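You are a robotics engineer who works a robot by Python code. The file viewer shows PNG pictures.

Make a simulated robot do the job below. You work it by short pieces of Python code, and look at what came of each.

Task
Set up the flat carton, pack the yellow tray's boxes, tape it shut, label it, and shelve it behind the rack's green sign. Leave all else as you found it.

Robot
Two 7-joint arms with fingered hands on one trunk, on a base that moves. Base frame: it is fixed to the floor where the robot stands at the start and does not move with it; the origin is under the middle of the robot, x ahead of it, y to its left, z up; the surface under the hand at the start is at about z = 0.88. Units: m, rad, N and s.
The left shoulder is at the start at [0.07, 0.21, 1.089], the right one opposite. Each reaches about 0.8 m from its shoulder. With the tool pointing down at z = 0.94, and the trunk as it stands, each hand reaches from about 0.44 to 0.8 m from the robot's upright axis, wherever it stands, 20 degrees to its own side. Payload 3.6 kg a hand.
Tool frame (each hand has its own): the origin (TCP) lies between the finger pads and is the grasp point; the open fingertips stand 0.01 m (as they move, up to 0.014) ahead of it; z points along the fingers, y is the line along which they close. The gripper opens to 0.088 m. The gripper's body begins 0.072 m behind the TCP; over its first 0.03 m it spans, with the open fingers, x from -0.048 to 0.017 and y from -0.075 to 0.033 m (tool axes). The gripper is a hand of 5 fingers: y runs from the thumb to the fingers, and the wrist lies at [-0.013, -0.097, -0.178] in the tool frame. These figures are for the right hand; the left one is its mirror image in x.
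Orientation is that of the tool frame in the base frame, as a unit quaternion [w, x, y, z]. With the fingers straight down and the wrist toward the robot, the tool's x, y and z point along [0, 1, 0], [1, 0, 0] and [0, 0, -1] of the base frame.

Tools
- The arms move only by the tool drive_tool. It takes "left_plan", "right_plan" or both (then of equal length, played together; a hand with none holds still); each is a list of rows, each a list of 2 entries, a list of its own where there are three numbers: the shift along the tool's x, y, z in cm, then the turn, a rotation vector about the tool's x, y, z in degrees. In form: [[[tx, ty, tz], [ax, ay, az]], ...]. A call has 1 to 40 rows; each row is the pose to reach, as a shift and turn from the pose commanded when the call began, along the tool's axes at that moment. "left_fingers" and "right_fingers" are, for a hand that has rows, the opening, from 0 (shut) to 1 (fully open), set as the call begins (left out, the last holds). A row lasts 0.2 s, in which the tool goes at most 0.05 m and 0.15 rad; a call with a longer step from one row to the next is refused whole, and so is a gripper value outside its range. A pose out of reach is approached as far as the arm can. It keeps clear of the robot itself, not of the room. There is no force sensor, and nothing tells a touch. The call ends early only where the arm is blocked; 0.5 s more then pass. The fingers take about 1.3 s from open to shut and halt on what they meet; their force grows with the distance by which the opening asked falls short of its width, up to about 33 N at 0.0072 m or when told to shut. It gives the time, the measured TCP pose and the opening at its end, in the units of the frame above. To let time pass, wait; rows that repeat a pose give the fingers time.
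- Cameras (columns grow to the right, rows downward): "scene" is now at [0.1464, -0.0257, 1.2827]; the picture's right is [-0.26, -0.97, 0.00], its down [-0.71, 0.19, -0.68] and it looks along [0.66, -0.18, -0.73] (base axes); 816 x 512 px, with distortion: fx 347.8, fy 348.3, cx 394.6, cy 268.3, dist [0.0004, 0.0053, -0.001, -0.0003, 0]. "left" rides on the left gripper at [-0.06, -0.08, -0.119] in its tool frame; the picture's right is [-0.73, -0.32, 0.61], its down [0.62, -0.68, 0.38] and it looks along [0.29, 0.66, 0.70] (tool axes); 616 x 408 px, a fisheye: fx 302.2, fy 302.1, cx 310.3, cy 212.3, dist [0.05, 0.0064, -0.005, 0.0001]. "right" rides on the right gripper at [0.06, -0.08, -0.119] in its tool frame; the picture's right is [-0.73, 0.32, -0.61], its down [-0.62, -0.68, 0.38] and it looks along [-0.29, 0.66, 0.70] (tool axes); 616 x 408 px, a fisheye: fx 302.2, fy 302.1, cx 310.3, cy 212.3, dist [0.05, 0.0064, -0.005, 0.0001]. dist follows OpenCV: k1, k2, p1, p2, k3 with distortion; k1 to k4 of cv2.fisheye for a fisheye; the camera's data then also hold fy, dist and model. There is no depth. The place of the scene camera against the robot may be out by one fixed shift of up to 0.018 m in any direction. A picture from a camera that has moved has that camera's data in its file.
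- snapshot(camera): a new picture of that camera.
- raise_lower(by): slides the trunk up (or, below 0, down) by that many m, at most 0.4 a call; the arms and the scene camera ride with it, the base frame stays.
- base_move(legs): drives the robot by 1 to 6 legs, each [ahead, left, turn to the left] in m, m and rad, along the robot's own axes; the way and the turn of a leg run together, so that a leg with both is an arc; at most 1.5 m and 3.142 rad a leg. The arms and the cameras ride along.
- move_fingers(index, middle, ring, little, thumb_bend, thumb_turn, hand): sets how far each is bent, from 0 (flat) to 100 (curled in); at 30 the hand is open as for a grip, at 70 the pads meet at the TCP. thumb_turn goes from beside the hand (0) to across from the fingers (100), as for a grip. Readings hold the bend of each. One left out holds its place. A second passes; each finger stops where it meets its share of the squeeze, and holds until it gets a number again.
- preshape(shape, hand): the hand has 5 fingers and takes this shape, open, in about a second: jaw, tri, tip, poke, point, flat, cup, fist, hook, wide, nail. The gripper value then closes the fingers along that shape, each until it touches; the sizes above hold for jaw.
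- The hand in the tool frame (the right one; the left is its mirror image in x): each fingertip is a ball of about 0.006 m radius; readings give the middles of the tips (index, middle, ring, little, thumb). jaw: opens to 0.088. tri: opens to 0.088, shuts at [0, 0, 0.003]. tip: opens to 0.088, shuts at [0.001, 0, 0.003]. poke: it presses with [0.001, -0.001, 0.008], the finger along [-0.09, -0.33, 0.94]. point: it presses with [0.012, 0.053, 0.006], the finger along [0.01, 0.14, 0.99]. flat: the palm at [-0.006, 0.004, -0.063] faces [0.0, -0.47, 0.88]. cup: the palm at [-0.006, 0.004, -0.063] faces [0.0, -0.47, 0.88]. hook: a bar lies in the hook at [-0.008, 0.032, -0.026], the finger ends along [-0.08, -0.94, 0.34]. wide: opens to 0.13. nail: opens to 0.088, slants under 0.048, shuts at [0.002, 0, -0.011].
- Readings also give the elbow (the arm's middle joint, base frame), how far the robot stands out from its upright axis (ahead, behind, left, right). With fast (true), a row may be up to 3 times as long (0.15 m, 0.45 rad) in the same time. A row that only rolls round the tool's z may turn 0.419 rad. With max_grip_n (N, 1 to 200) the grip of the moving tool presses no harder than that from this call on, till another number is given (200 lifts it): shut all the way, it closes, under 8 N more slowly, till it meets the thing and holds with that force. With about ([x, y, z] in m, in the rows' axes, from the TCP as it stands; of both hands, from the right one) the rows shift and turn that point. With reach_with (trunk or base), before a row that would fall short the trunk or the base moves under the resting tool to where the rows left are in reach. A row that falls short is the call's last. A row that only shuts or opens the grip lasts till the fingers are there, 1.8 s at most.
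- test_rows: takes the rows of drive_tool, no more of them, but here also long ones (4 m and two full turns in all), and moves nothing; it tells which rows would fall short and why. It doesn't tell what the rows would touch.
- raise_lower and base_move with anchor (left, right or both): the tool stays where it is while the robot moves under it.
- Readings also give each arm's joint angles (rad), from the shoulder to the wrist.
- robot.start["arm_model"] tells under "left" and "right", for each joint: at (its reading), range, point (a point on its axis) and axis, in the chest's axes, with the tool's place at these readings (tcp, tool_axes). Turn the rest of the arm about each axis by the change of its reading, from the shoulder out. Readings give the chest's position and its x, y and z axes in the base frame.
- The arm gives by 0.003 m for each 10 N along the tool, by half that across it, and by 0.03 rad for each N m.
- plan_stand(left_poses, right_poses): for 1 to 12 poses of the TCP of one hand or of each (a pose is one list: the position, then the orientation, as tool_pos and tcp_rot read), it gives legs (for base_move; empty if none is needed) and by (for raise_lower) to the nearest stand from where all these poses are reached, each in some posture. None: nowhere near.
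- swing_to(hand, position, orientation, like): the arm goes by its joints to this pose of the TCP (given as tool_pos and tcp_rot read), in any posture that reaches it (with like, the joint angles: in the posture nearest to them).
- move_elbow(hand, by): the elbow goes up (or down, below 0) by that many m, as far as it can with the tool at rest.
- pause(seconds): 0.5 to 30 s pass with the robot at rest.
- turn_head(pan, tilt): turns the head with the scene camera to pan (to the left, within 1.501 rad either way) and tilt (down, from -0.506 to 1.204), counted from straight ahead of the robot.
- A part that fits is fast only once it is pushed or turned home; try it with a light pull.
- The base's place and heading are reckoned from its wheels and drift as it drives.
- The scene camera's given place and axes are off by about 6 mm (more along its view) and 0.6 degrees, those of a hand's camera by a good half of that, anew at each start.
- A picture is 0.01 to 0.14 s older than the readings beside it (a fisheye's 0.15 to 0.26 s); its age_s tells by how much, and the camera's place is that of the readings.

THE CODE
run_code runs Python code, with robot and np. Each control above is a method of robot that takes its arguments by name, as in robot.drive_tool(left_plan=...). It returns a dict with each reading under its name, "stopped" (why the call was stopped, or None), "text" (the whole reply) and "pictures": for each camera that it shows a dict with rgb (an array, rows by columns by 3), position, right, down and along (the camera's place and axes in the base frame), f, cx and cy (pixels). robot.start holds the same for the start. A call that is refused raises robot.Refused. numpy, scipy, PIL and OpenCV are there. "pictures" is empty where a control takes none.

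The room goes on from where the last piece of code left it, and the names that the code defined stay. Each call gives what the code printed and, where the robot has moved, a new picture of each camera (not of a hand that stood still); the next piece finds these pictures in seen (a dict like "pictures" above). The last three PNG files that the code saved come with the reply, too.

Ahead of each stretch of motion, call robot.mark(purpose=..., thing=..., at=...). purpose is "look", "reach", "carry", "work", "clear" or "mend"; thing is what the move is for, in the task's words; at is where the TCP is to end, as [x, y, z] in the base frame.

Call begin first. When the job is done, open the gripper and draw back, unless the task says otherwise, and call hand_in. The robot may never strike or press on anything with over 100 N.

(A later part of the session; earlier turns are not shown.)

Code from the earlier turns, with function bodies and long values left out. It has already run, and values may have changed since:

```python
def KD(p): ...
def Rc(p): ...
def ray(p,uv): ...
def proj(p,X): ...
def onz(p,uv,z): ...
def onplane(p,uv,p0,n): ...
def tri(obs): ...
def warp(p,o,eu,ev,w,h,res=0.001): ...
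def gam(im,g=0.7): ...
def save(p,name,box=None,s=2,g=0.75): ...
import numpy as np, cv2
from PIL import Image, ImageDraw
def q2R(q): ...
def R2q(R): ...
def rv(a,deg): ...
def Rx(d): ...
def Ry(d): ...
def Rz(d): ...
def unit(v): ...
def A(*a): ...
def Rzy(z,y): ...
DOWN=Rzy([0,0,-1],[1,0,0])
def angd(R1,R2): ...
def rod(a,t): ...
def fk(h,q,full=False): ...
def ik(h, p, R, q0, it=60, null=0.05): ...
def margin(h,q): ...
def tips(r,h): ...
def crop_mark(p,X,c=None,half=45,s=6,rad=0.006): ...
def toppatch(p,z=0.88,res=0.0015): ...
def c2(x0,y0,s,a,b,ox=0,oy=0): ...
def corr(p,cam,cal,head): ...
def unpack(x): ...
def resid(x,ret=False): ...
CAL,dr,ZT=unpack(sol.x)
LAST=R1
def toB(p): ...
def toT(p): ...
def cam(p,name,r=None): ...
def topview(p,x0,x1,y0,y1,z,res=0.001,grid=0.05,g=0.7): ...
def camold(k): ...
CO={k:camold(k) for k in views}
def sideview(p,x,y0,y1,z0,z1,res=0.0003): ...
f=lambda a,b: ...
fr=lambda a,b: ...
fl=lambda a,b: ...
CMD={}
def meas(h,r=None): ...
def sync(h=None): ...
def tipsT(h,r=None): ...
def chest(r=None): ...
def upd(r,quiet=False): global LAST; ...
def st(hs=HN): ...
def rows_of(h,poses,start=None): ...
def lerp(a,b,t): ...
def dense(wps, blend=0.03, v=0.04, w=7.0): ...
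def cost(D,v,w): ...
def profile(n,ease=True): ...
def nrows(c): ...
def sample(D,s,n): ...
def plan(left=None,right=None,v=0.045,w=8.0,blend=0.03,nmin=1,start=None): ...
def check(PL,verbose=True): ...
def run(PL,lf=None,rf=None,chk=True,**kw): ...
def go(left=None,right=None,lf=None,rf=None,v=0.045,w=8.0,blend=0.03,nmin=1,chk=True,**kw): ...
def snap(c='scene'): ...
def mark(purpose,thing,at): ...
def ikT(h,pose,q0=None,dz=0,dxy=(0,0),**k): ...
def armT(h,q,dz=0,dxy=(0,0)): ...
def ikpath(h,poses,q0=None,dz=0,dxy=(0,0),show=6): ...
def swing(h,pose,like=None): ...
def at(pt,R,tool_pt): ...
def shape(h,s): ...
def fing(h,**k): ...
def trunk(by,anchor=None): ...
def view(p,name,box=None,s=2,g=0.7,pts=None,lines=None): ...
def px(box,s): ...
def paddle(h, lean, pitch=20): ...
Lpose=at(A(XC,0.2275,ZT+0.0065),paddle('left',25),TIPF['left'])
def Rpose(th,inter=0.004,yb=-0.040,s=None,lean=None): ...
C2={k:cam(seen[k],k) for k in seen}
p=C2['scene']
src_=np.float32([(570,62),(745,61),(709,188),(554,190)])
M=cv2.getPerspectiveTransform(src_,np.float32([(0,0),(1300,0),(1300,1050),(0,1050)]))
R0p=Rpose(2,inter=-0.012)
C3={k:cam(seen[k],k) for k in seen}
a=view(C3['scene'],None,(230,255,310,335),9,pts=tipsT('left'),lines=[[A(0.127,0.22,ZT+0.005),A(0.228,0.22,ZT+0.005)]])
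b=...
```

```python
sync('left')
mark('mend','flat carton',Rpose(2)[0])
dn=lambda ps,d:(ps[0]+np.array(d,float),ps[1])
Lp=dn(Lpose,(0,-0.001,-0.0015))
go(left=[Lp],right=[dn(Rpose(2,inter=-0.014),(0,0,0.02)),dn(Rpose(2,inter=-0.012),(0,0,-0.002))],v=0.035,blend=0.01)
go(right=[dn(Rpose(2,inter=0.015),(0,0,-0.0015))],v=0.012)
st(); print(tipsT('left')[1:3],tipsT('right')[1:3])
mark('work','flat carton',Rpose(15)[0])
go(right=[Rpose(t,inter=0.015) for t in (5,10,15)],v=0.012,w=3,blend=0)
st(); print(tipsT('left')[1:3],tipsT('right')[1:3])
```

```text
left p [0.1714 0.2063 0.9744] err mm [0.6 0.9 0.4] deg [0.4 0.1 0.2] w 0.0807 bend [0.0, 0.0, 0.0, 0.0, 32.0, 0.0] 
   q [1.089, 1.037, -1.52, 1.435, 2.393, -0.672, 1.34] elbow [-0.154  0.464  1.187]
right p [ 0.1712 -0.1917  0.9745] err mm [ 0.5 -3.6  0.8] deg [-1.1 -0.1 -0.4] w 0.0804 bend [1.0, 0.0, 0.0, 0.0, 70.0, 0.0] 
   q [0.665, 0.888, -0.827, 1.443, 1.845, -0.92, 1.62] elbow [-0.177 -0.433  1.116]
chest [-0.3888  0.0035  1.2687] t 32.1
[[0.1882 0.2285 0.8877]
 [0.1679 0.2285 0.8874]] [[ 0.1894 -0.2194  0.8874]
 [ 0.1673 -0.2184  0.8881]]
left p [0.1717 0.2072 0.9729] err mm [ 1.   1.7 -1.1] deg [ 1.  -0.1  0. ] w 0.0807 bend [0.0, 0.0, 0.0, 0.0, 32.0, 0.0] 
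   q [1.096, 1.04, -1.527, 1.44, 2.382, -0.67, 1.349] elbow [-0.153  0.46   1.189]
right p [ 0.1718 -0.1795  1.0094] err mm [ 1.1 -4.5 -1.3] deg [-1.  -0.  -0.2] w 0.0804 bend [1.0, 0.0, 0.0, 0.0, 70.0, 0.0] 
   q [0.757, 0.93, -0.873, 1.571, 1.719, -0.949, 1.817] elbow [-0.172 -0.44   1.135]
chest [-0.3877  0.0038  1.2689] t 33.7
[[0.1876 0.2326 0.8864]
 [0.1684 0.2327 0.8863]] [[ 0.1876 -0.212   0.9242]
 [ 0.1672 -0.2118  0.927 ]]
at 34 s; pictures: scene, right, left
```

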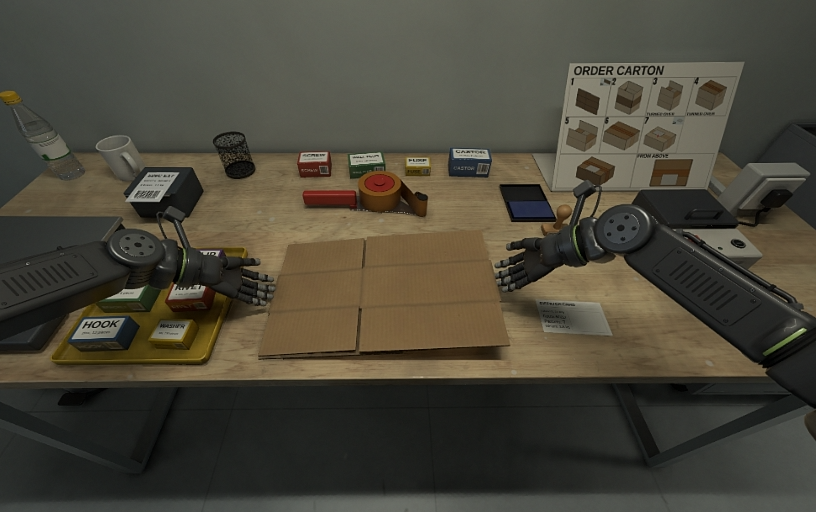

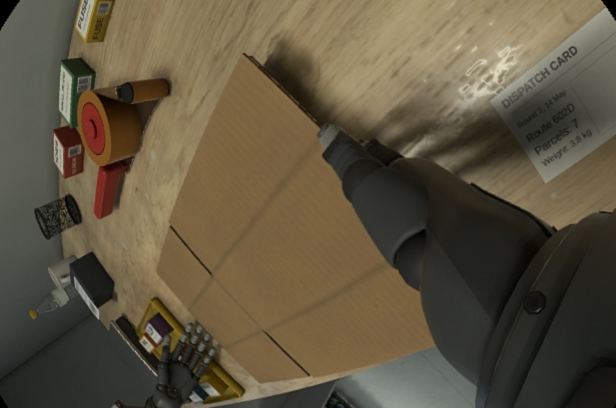

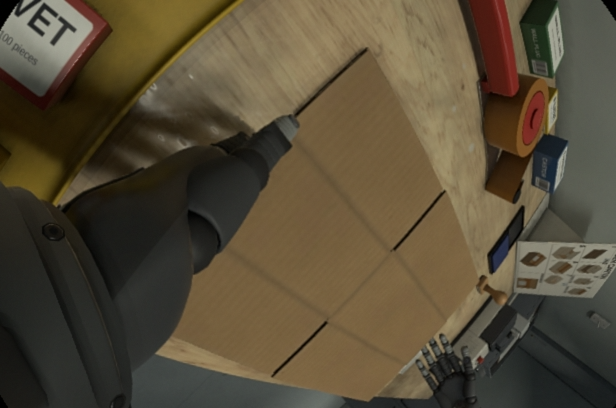

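```python
C={k:cam(seen[k],k) for k in seen}
print('mid far',tri([(C['scene'],(362.5,268.5)),(C['left'],(393,250.5)),(C['right'],(213,275))]))
print('mid near',tri([(C['scene'],(360,307)),(C['left'],(328,322)),(C['right'],(263.5,329))]))
print('far left',tri([(C['scene'],(287,243.5)),(C['left'],(367,48)),(C['right'],(156.5,273))]))
print('far right',tri([(C['scene'],(482,230.5)),(C['left'],(478,276)),(C['right'],(244,53))]))
view(C['scene'],'a.png',(240,210,540,380),5);
```

```text
mid far (array([0.2259, 0.0498, 0.9087]), [0.0013, 0.0032, 0.0021])
mid near (array([0.1274, 0.0492, 0.91  ]), [0.0011, 0.0018, 0.0019])
far left (array([0.3148, 0.2275, 0.8894]), [0.0025, 0.002, 0.0043])
far right (array([ 0.3209, -0.2067,  0.9245]), [0.0039, 0.004, 0.0044])
at 34 s; pictures: a.png
```

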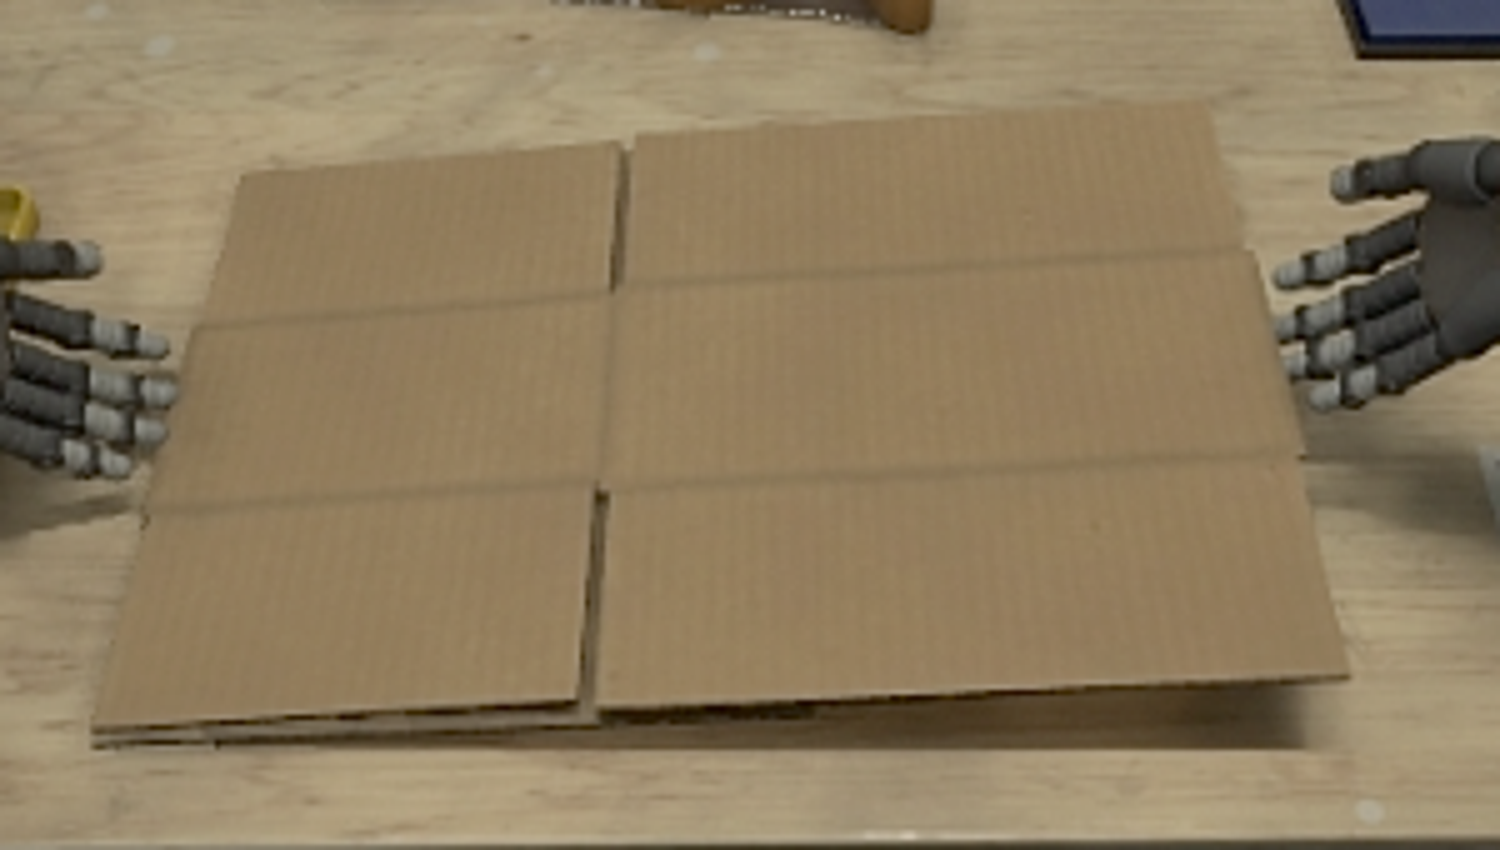

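```python
a=view(C['right'],None,(230,40,350,160),6,g=0.5); b=view(C['left'],None,(270,30,390,150),6,g=0.5)
c=view(C2['right'],None,(245,55,365,175),6,g=0.5); d=view(CO['s0'],None,(255,235,375,355),6,g=0.6)
Image.fromarray(np.vstack([np.hstack([a,b]),np.hstack([c,d])])).save('a.png')
```

```text
at 34 s; pictures: a.png
```

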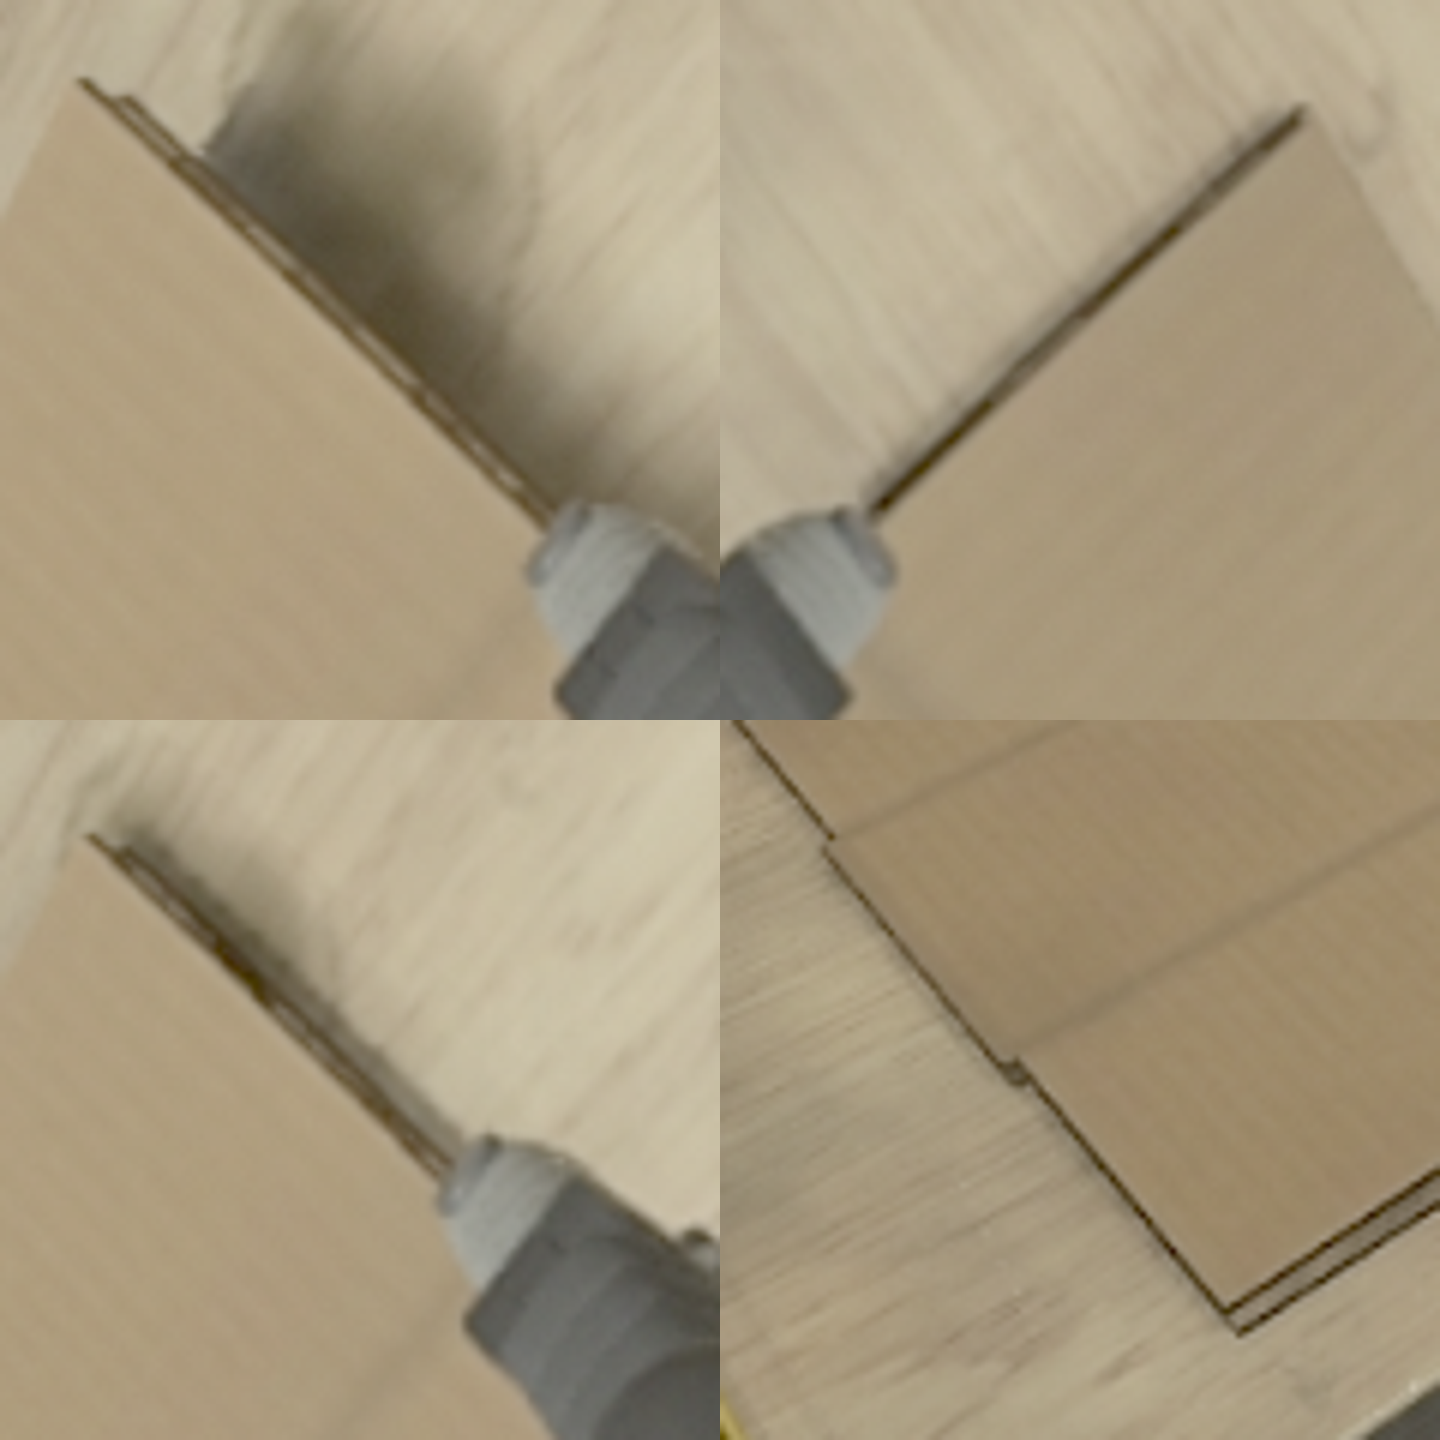

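```python
mark('work','flat carton',Rpose(33)[0])
go(right=[Rpose(t,inter=0.015) for t in (20,25,29,33)],v=0.014,w=3,blend=0)
st(); print(tipsT('left')[1:3],tipsT('right')[1:3])
```

```text
left p [0.1714 0.21   0.975 ] err mm [0.7 4.6 1. ] deg [ 2.1 -0.1  0.1] w 0.0807 bend [0.0, 0.0, 1.0, 0.0, 32.0, 0.0] 
   q [1.11, 1.045, -1.539, 1.443, 2.361, -0.665, 1.368] elbow [-0.154  0.463  1.187]
right p [ 0.1721 -0.1516  1.0561] err mm [ 1.4 -9.8 -0.4] deg [-2.8 -0.2 -0.4] w 0.0804 bend [1.0, 0.0, 0.0, 0.0, 70.0, 0.0] 
   q [0.925, 0.913, -0.935, 1.714, 1.504, -1.077, 2.114] elbow [-0.153 -0.437  1.163]
chest [-0.388   0.0033  1.2701] t 35.6
[[0.1874 0.2359 0.8863]
 [0.1683 0.234  0.8911]] [[ 0.1888 -0.1997  0.9767]
 [ 0.1685 -0.1993  0.9771]]
at 36 s; pictures: scene, right, left
```

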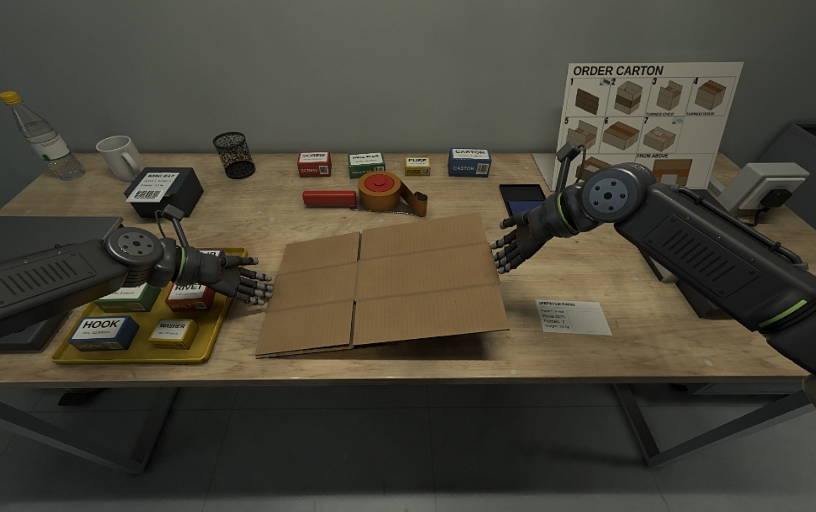

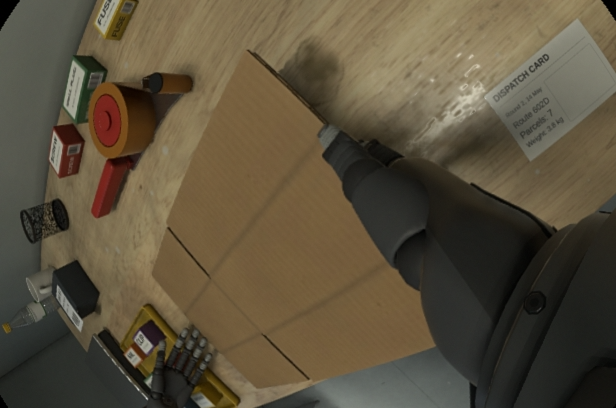

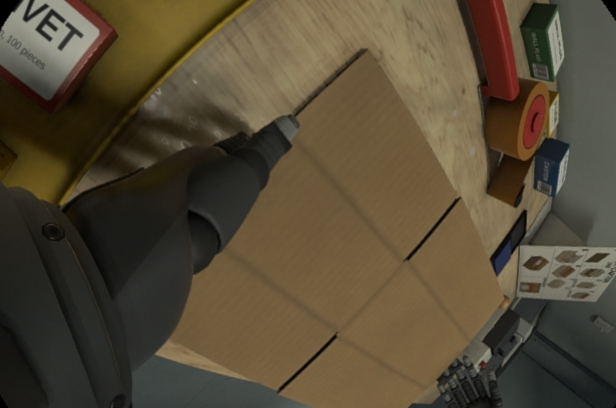

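```python
Cp=C; C={k:cam(seen[k],k) for k in seen}
a=view(Cp['scene'],None,(245,315,425,370),8,g=0.55); b=view(C['scene'],None,(245,315,425,370),8,g=0.55)
c=np.hstack([view(C['scene'],None,(240,262,300,322),8,g=0.55),view(C['scene'],None,(470,222,530,282),8,g=0.55),view(C['right'],None,(170,315,230,375),8,g=0.55)])
Image.fromarray(np.vstack([a,b,c])).save('a.png')
print('mid far',tri([(C['scene'],(358,261)),(C['left'],(406,260)),(C['right'],(211,278))]))
print('far left',tri([(C['scene'],(285.5,243.5)),(C['left'],(365,48)),(C['right'],(151.5,272))]))
print('far right',tri([(C['scene'],(480,212)),(C['left'],(505,303)),(C['right'],(249,49.5))]))
```

```text
mid far (array([0.227 , 0.0587, 0.9282]), [0.0008, 0.0023, 0.0026])
far left (array([0.3213, 0.232 , 0.8829]), [0.0027, 0.0012, 0.0017])
far right (array([ 0.3123, -0.1947,  0.9838]), [0.0004, 0.001, 0.0012])
at 36 s; pictures: a.png
```

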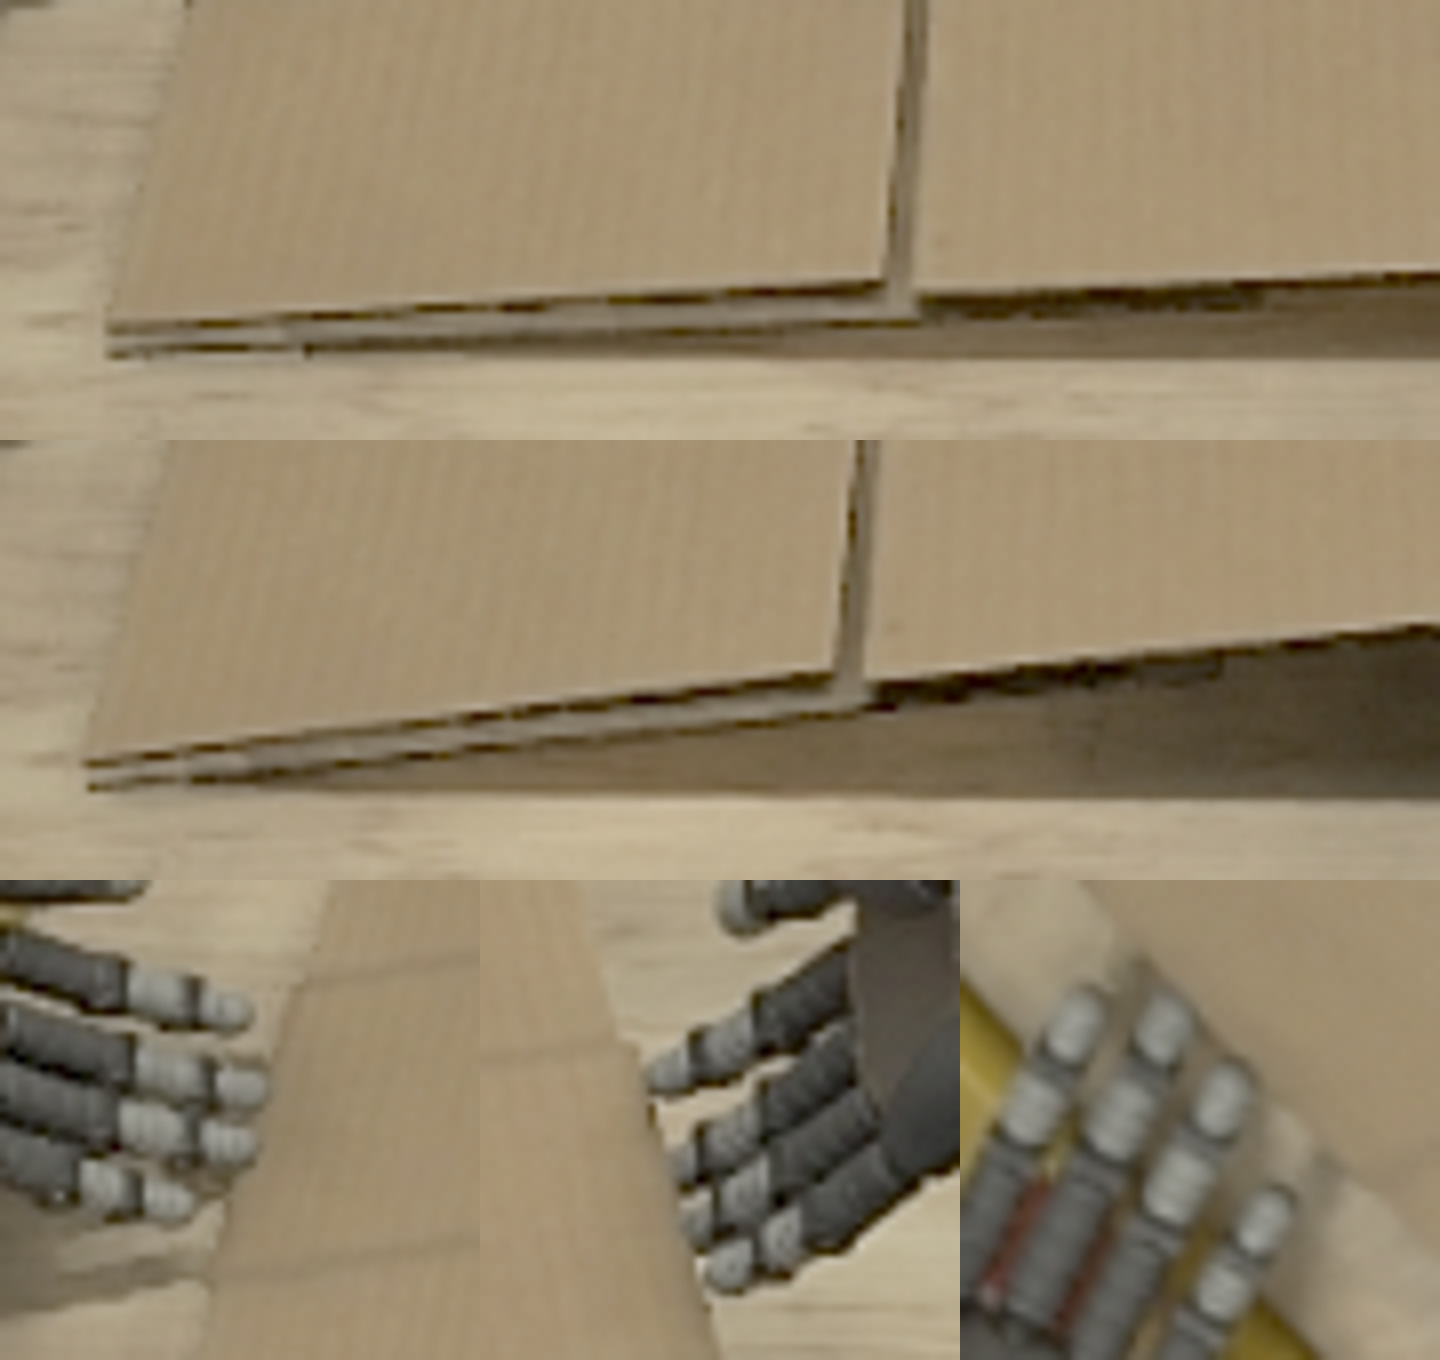

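```python
FLAT={'left':np.array([[-0.0097,0.0785,-0.0178],[0.0092,0.0886,-0.0154],[0.027,0.0835,-0.0194],[0.0472,0.0648,-0.0318],[-0.0348,0.0474,-0.0394]])}
FLAT['right']=FLAT['left']*A(-1,1,1)
def pitchR(ph): return Ry(ph-90)@DOWN   # tool z ahead and ph degrees down, thumb below
print(pitchR(35))
mark('mend','flat carton',Rpose(2)[0])
go(right=[Rpose(25,inter=0.008),Rpose(15,inter=0.008),Rpose(6,inter=0.008),Rpose(2,inter=0.004),dn(Rpose(2,inter=-0.01),(0,0,0.003))],v=0.025,w=4,blend=0.004)
Rpin=paddle('right',30,33)
low=FLAT['right'][np.argmin((FLAT['right']@Rpin.T)[:,2])]; print(np.round(FLAT['right']@Rpin.T-Rpin@low,3))
Rhover=at(A(0.285,0.085,ZT+0.04),Rpin,low)
Lup=dn(Lpose,(-0.02,0.02,0.06))
PL=plan(left=[dn(Lpose,(0,0.012,0.01)),Lup],right=[dn(Rpose(2,inter=-0.01),(0.0,0.01,0.05)),Rhover]); check(PL)
mark('reach','flat carton',Rhover[0]); run(PL); st()
```

```text
[[ 0.      0.5736  0.8192]
 [ 1.      0.      0.    ]
 [ 0.      0.8192 -0.5736]]
[[ 0.029 -0.008  0.022]
 [ 0.018 -0.001  0.004]
 [-0.    -0.     0.   ]
 [-0.029 -0.006  0.006]
 [ 0.029 -0.035  0.059]]
10 rows: every row is in reach
left p [0.1516 0.2288 1.0355] err mm [0.9 2.3 0. ] deg [ 0.  -0.   0.1] w 0.0807 bend [0.0, 1.0, 0.0, 0.0, 32.0, 0.0] 
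   q [1.178, 1.192, -1.501, 1.609, 2.344, -0.73, 1.47] elbow [-0.183  0.488  1.215]
right p [0.2719 0.1002 1.0103] err mm [-0.6  0.8  0.3] deg [0.2 0.1 0.2] w 0.0804 bend [1.0, 0.0, 0.0, 0.0, 70.0, 0.0] 
   q [0.929, 0.173, -1.04, 1.054, 1.374, -0.522, 1.979] elbow [-0.07  -0.237  1.098]
chest [-0.3851  0.007   1.2688] t 40.1
at 40 s; pictures: scene, right, left
```

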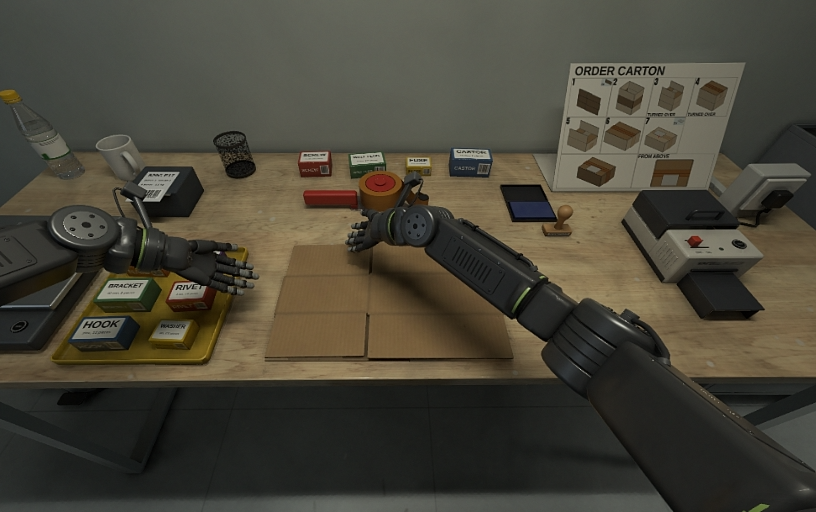

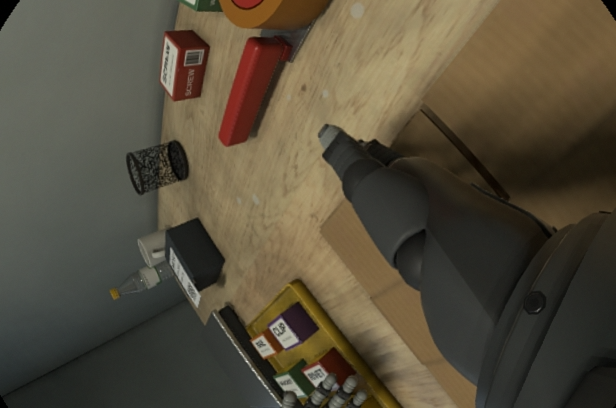

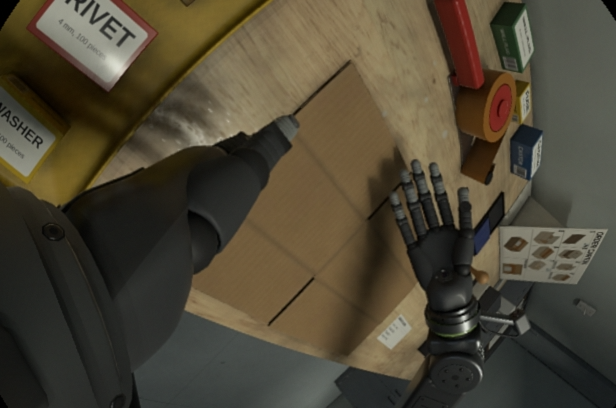

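```python
C=C4={k:cam(seen[k],k) for k in seen}
print(onz(C['scene'],[(266,357),(365,355),(368,358),(512,358)],ZT+0.012))
shape('left','jaw'); 
RL=pitchR(35); TH50=A(0,-0.028,0.002)
Lent=at(A(0.012,0.075,ZT+0.016),RL,TH50)
Rp=at(A(0.287,0.085,ZT+0.010),Rpin,low)
PL=plan(left=[lerp(CMD['left'],dn(Lent,(-0.02,0,0.07)),0.75),Lent],right=[Rp],blend=0.06); check(PL)
ikpath('left',PL['left'],show=3)
mark('reach','flat carton',Lent[0]); run(PL,lf=0.5); st(); print(LAST['left_fingertips']); print(tipsT('left')[4],tipsT('right')[1:4])
```

```text
[[ 0.0354  0.2099  0.8941]
 [ 0.0379  0.0396  0.8941]
 [ 0.0322  0.0341  0.8941]
 [ 0.0301 -0.2151  0.8941]]
20 rows: every row is in reach
0 [ 0.88  1.17 -1.11  1.67  2.05 -0.79  1.63] err 0.0 0.0 m 0.63 el [-0.19  0.49  1.19] wr [0.07 0.38 1.13]
6 [ 0.73  1.18 -1.02  2.2   0.79 -0.88  2.19] err 0.0 0.0 m 0.32 el [-0.21  0.49  1.17] wr [-0.02  0.27  1.16]
12 [-0.24  0.04 -0.26  2.44 -0.25 -1.13  0.87] err 0.0 0.0 m 0.07 el [-0.36  0.22  0.96] wr [-0.12  0.16  1.11]
18 [-0.33  0.28 -0.67  2.03 -1.53 -0.74  1.57] err 0.0 0.0 m 0.48 el [-0.39  0.29  0.98] wr [-0.17  0.09  0.96]
19 [-0.29  0.32 -0.73  1.98 -1.6  -0.8   1.62] err 0.0 0.0 m 0.53 el [-0.38  0.3   0.98] wr [-0.17  0.09  0.94]
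left p [0.0256 0.0767 0.9222] err mm [-0.8  1.7 -0. ] deg [-0.  -0.  -0.3] w 0.0449 bend [50.0, 50.0, 50.0, 50.0, 51.0, 100.0] 
   q [0.051, 0.559, -1.141, 1.991, -1.368, -1.185, 1.667] elbow [-0.291  0.352  0.993]
right p [0.2747 0.1003 0.9816] err mm [0.2 0.9 1.6] deg [ 0.1 -0.   0.2] w 0.0804 bend [1.0, 0.0, 2.0, 0.0, 70.0, 0.0] 
   q [0.899, 0.117, -1.007, 0.932, 1.463, -0.503, 1.803] elbow [-0.07  -0.218  1.087]
chest [-0.3889  0.0055  1.2687] t 46.8
[[-0.0054, 0.0276, 0.0025], [0.0085, 0.0284, 0.0031], [0.0232, 0.0282, 0.0001], [0.0354, 0.0301, -0.0102], [-0.0004, -0.0297, 0.0029]]
[0.0109 0.0764 0.8962] [[0.3058 0.084  0.8982]
 [0.2869 0.0876 0.8978]
 [0.26   0.0812 0.9005]]
at 47 s; pictures: scene, right, left
```

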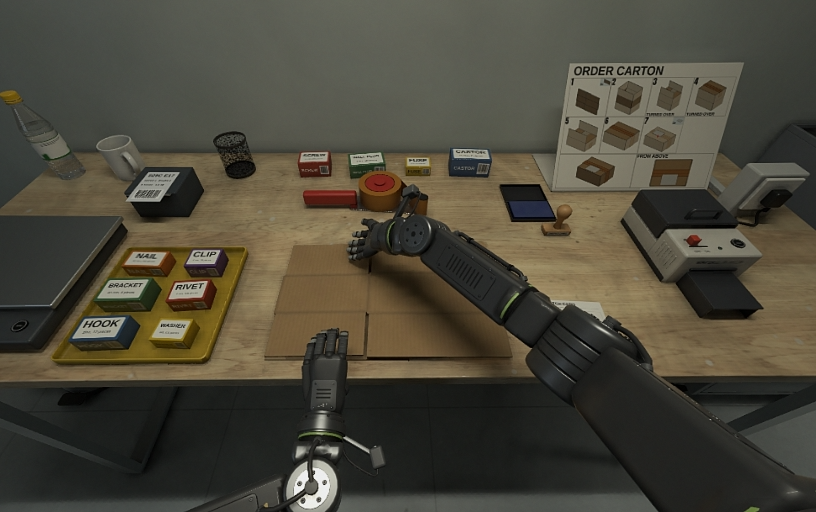

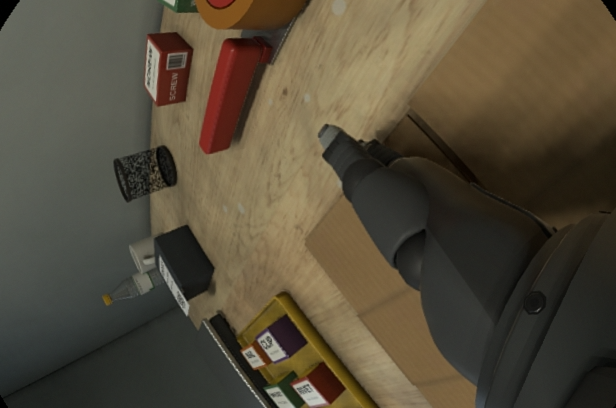

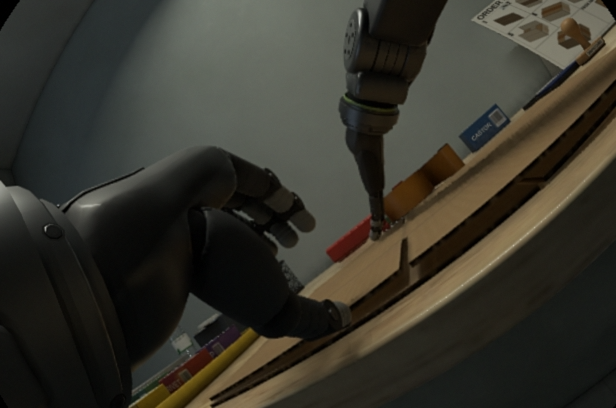

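```python
def virt(p,tgt,fov=60,w=1200,h=700,up=(0,0,1)):
    al=unit(np.array(tgt)-p['position']); ri=unit(np.cross(al,up)); do=np.cross(al,ri); f=w/2/np.tan(np.radians(fov/2))
    u,v=np.meshgrid(np.arange(w)-w/2+.5,np.arange(h)-h/2+.5)
    X=p['position']+(al*f+u[...,None]*ri+v[...,None]*do).reshape(-1,3)/f
    uv=proj(p,X).reshape(h,w,2).astype(np.float32)
    return dict(rgb=cv2.remap(p['rgb'],uv[...,0],uv[...,1],cv2.INTER_CUBIC),position=p['position'],right=ri,down=do,along=al,f=f,fy=f,cx=w/2-.5,cy=h/2-.5,dist=np.zeros(5),model='radial')
def cur(): return {k:cam(seen[k],k) for k in seen}
C=cur(); print(C['left']['position'])
V=virt(C['left'],A(0.035,0.0,0.89),100,1500,500)
a=view(V,None,s=1,g=0.5,pts=tipsT('left'))
res_=0.0002; b=gam(warp(C['left'],A(0.034,0.16,ZT+0.04),A(0,-1,0),A(0,0,-1),0.3,0.06,res_),0.5)[:,:1500]
for z in(0,0.01,0.02): b[int((0.04-z)/res_),::12]=(0,255,255)
Image.fromarray(np.vstack([a,b])).save('a.png')
```

```text
[-0.1179  0.0169  0.9223]
Traceback (most recent call last):
  File "code25", line 14, in <module>
    Image.fromarray(np.vstack([a,b])).save('a.png')
                    ~~~~~~~~~^^^^^^^
ValueError: all the input array dimensions except for the concatenation axis must match exactly, but along dimension 1, the array at index 0 has size 1500 and the array at index 1 has size 1499
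at 47 s; pictures: none, as the robot has not moved
```

```python
def stack(ims,name,hor=False):
    ims=[np.array(i) for i in ims]
    if hor:
        h=max(i.shape[0] for i in ims); out=np.hstack([np.pad(i,((0,h-i.shape[0]),(0,0),(0,0))) for i in ims])
    else:
        w=max(i.shape[1] for i in ims); out=np.vstack([np.pad(i,((0,0),(0,w-i.shape[1]),(0,0))) for i in ims])
    if name: Image.fromarray(out).save(name)
    return out
stack([a,b],'a.png');
```

```text
at 47 s; pictures: a.png
```

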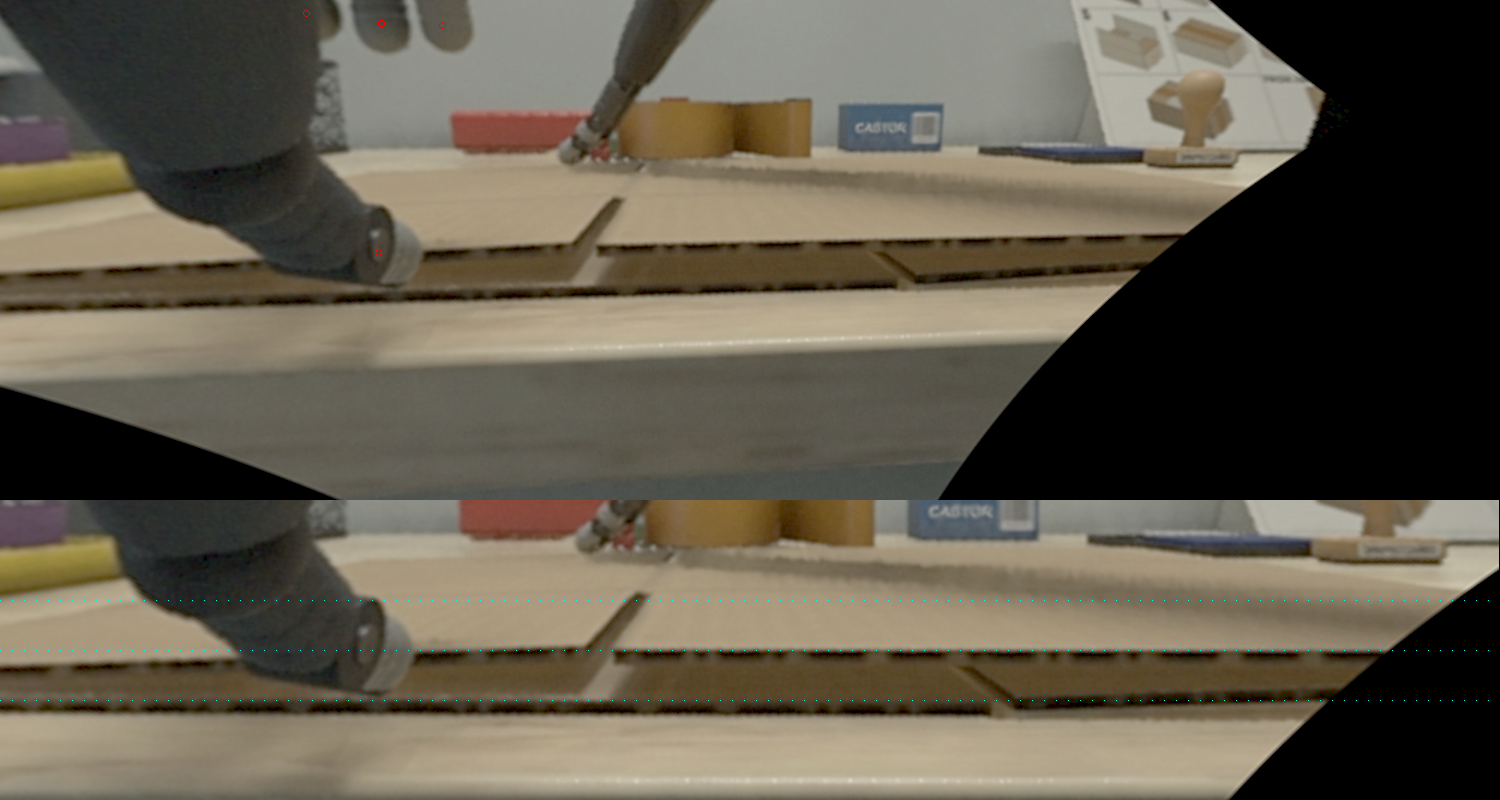

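```python
ZT=0.8805
TH=A(0,-0.0293,0.003)
def thumb(x,y,z,ph): return at(A(x,y,z),pitchR(ph),TH)
mark('reach','flat carton',thumb(0.036,0.07,0.888,47)[0])
go(left=[thumb(0.024,0.07,0.8882,47),thumb(0.038,0.07,0.8882,47)],v=0.012,w=5,blend=0.004)
print(tipsT('left')[4]); p1=snap('left')
mark('work','flat carton',thumb(0.046,0.07,0.926,38)[0])
go(left=[thumb(0.039,0.07,0.900,45),thumb(0.042,0.07,0.913,42),thumb(0.047,0.07,0.925,38)],v=0.012,w=4,blend=0.0)
st(); print(tipsT('left')[4]); p2=snap('left')
stack([view(virt(p,A(0.04,0.04,0.9),80,1300,450),None,s=1,g=0.5) for p in(p1,p2)],'a.png');
```

```text
[0.0338 0.0728 0.8885]
left p [0.0627 0.0711 0.949 ] err mm [ 0.   1.1 -0.9] deg [-0.1  0.  -0.2] w 0.0437 bend [50.0, 50.0, 50.0, 50.0, 51.0, 100.0] 
   q [0.127, 0.529, -1.07, 2.046, -1.166, -1.141, 1.504] elbow [-0.268  0.347  0.994]
right p [0.2761 0.099  0.9833] err mm [ 1.6 -0.4  3.3] deg [-0.2 -0.5  0. ] w 0.0804 bend [1.0, 1.0, 1.0, 0.0, 70.0, 0.0] 
   q [0.901, 0.119, -1.009, 0.935, 1.456, -0.501, 1.806] elbow [-0.072 -0.222  1.089]
chest [-0.3886  0.0057  1.2681] t 50.1
[0.0484 0.0711 0.9251]
at 50 s; pictures: scene, left, a.png
```

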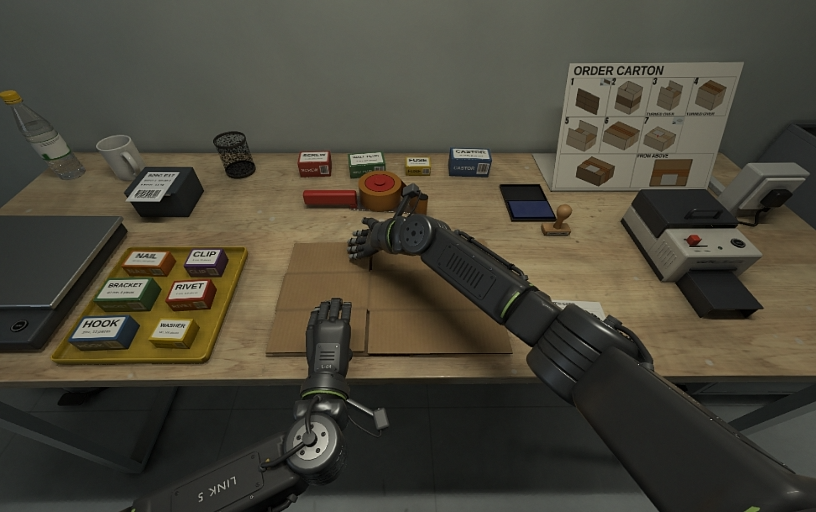

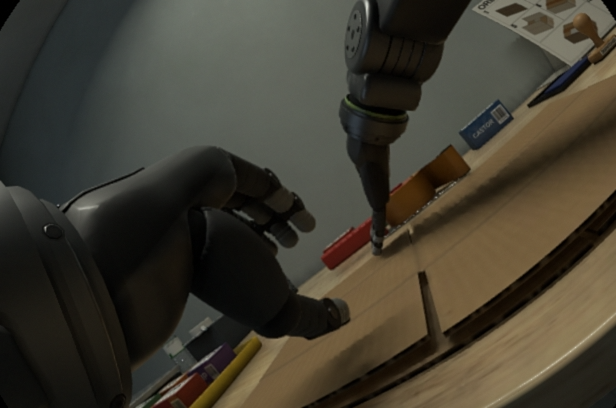

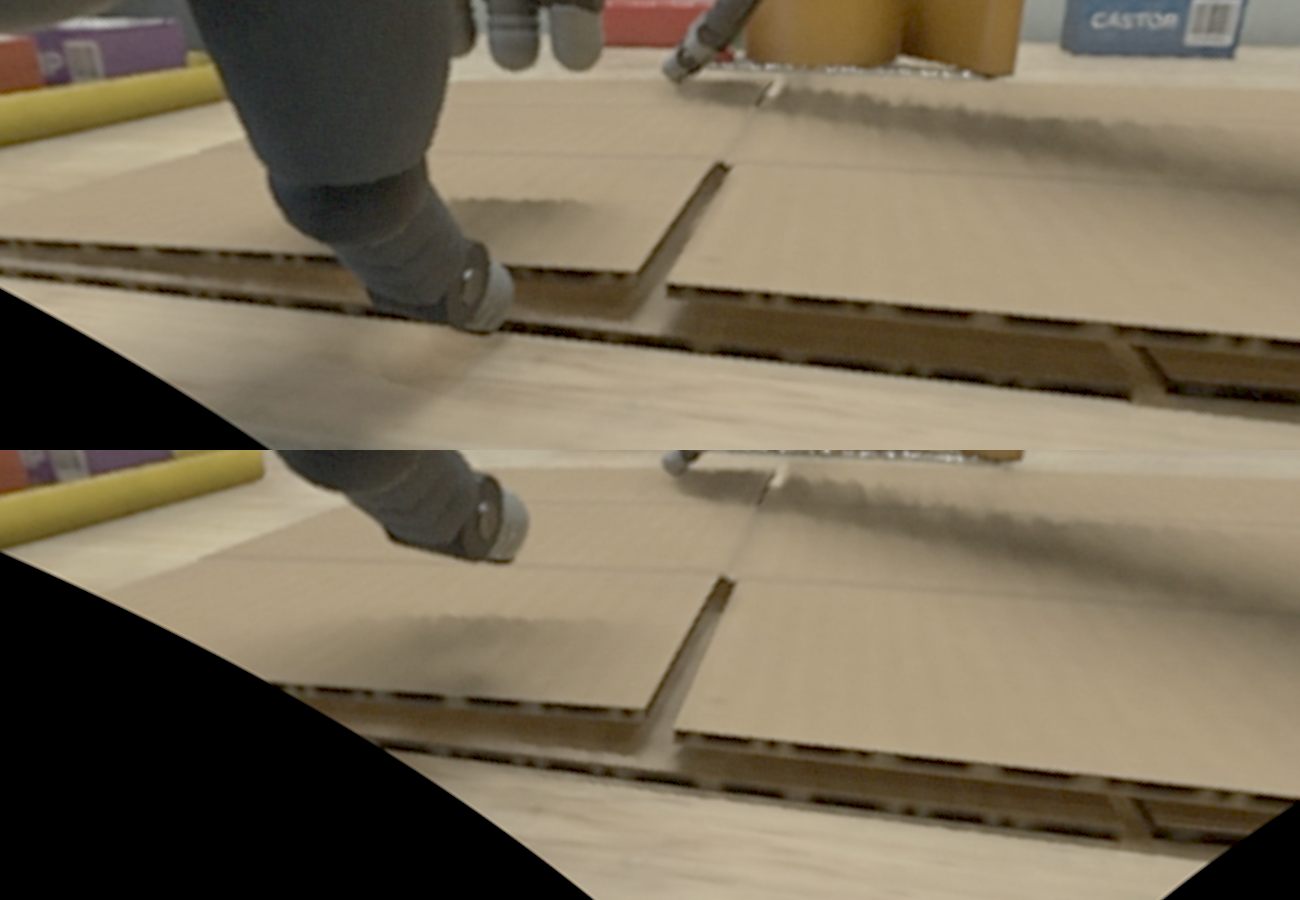

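```python
C=cur()
def elev(p,x,y0=-0.06,y1=0.16,z0=-0.01,z1=0.035,res_=0.00015):
    b=gam(warp(p,A(x,y1,ZT+z1),A(0,-1,0),A(0,0,-1),y1-y0,z1-z0,res_),0.5)
    for z in np.arange(0,z1-1e-6,0.01): b[int((z1-z)/res_),::12]=(0,255,255)
    return b
print(onz(C['scene'],[(267.5,354.5),(367,351.5),(369.5,355),(511.5,353)],ZT+0.012))
stack([elev(p1,0.038),elev(C['left'],0.040)],'a.png')
a=view(C['left'],None,(270,270,370,360),8,g=0.45,pts=tipsT('left')[4:5])
b=view(CO['l1'],None,(290,300,390,390),8,g=0.45)
stack([a,b],'b.png',True);
```

```text
[[ 0.0391  0.2077  0.8925]
 [ 0.0434  0.0352  0.8925]
 [ 0.0367  0.0306  0.8925]
 [ 0.0383 -0.2181  0.8925]]
at 50 s; pictures: a.png, b.png
```

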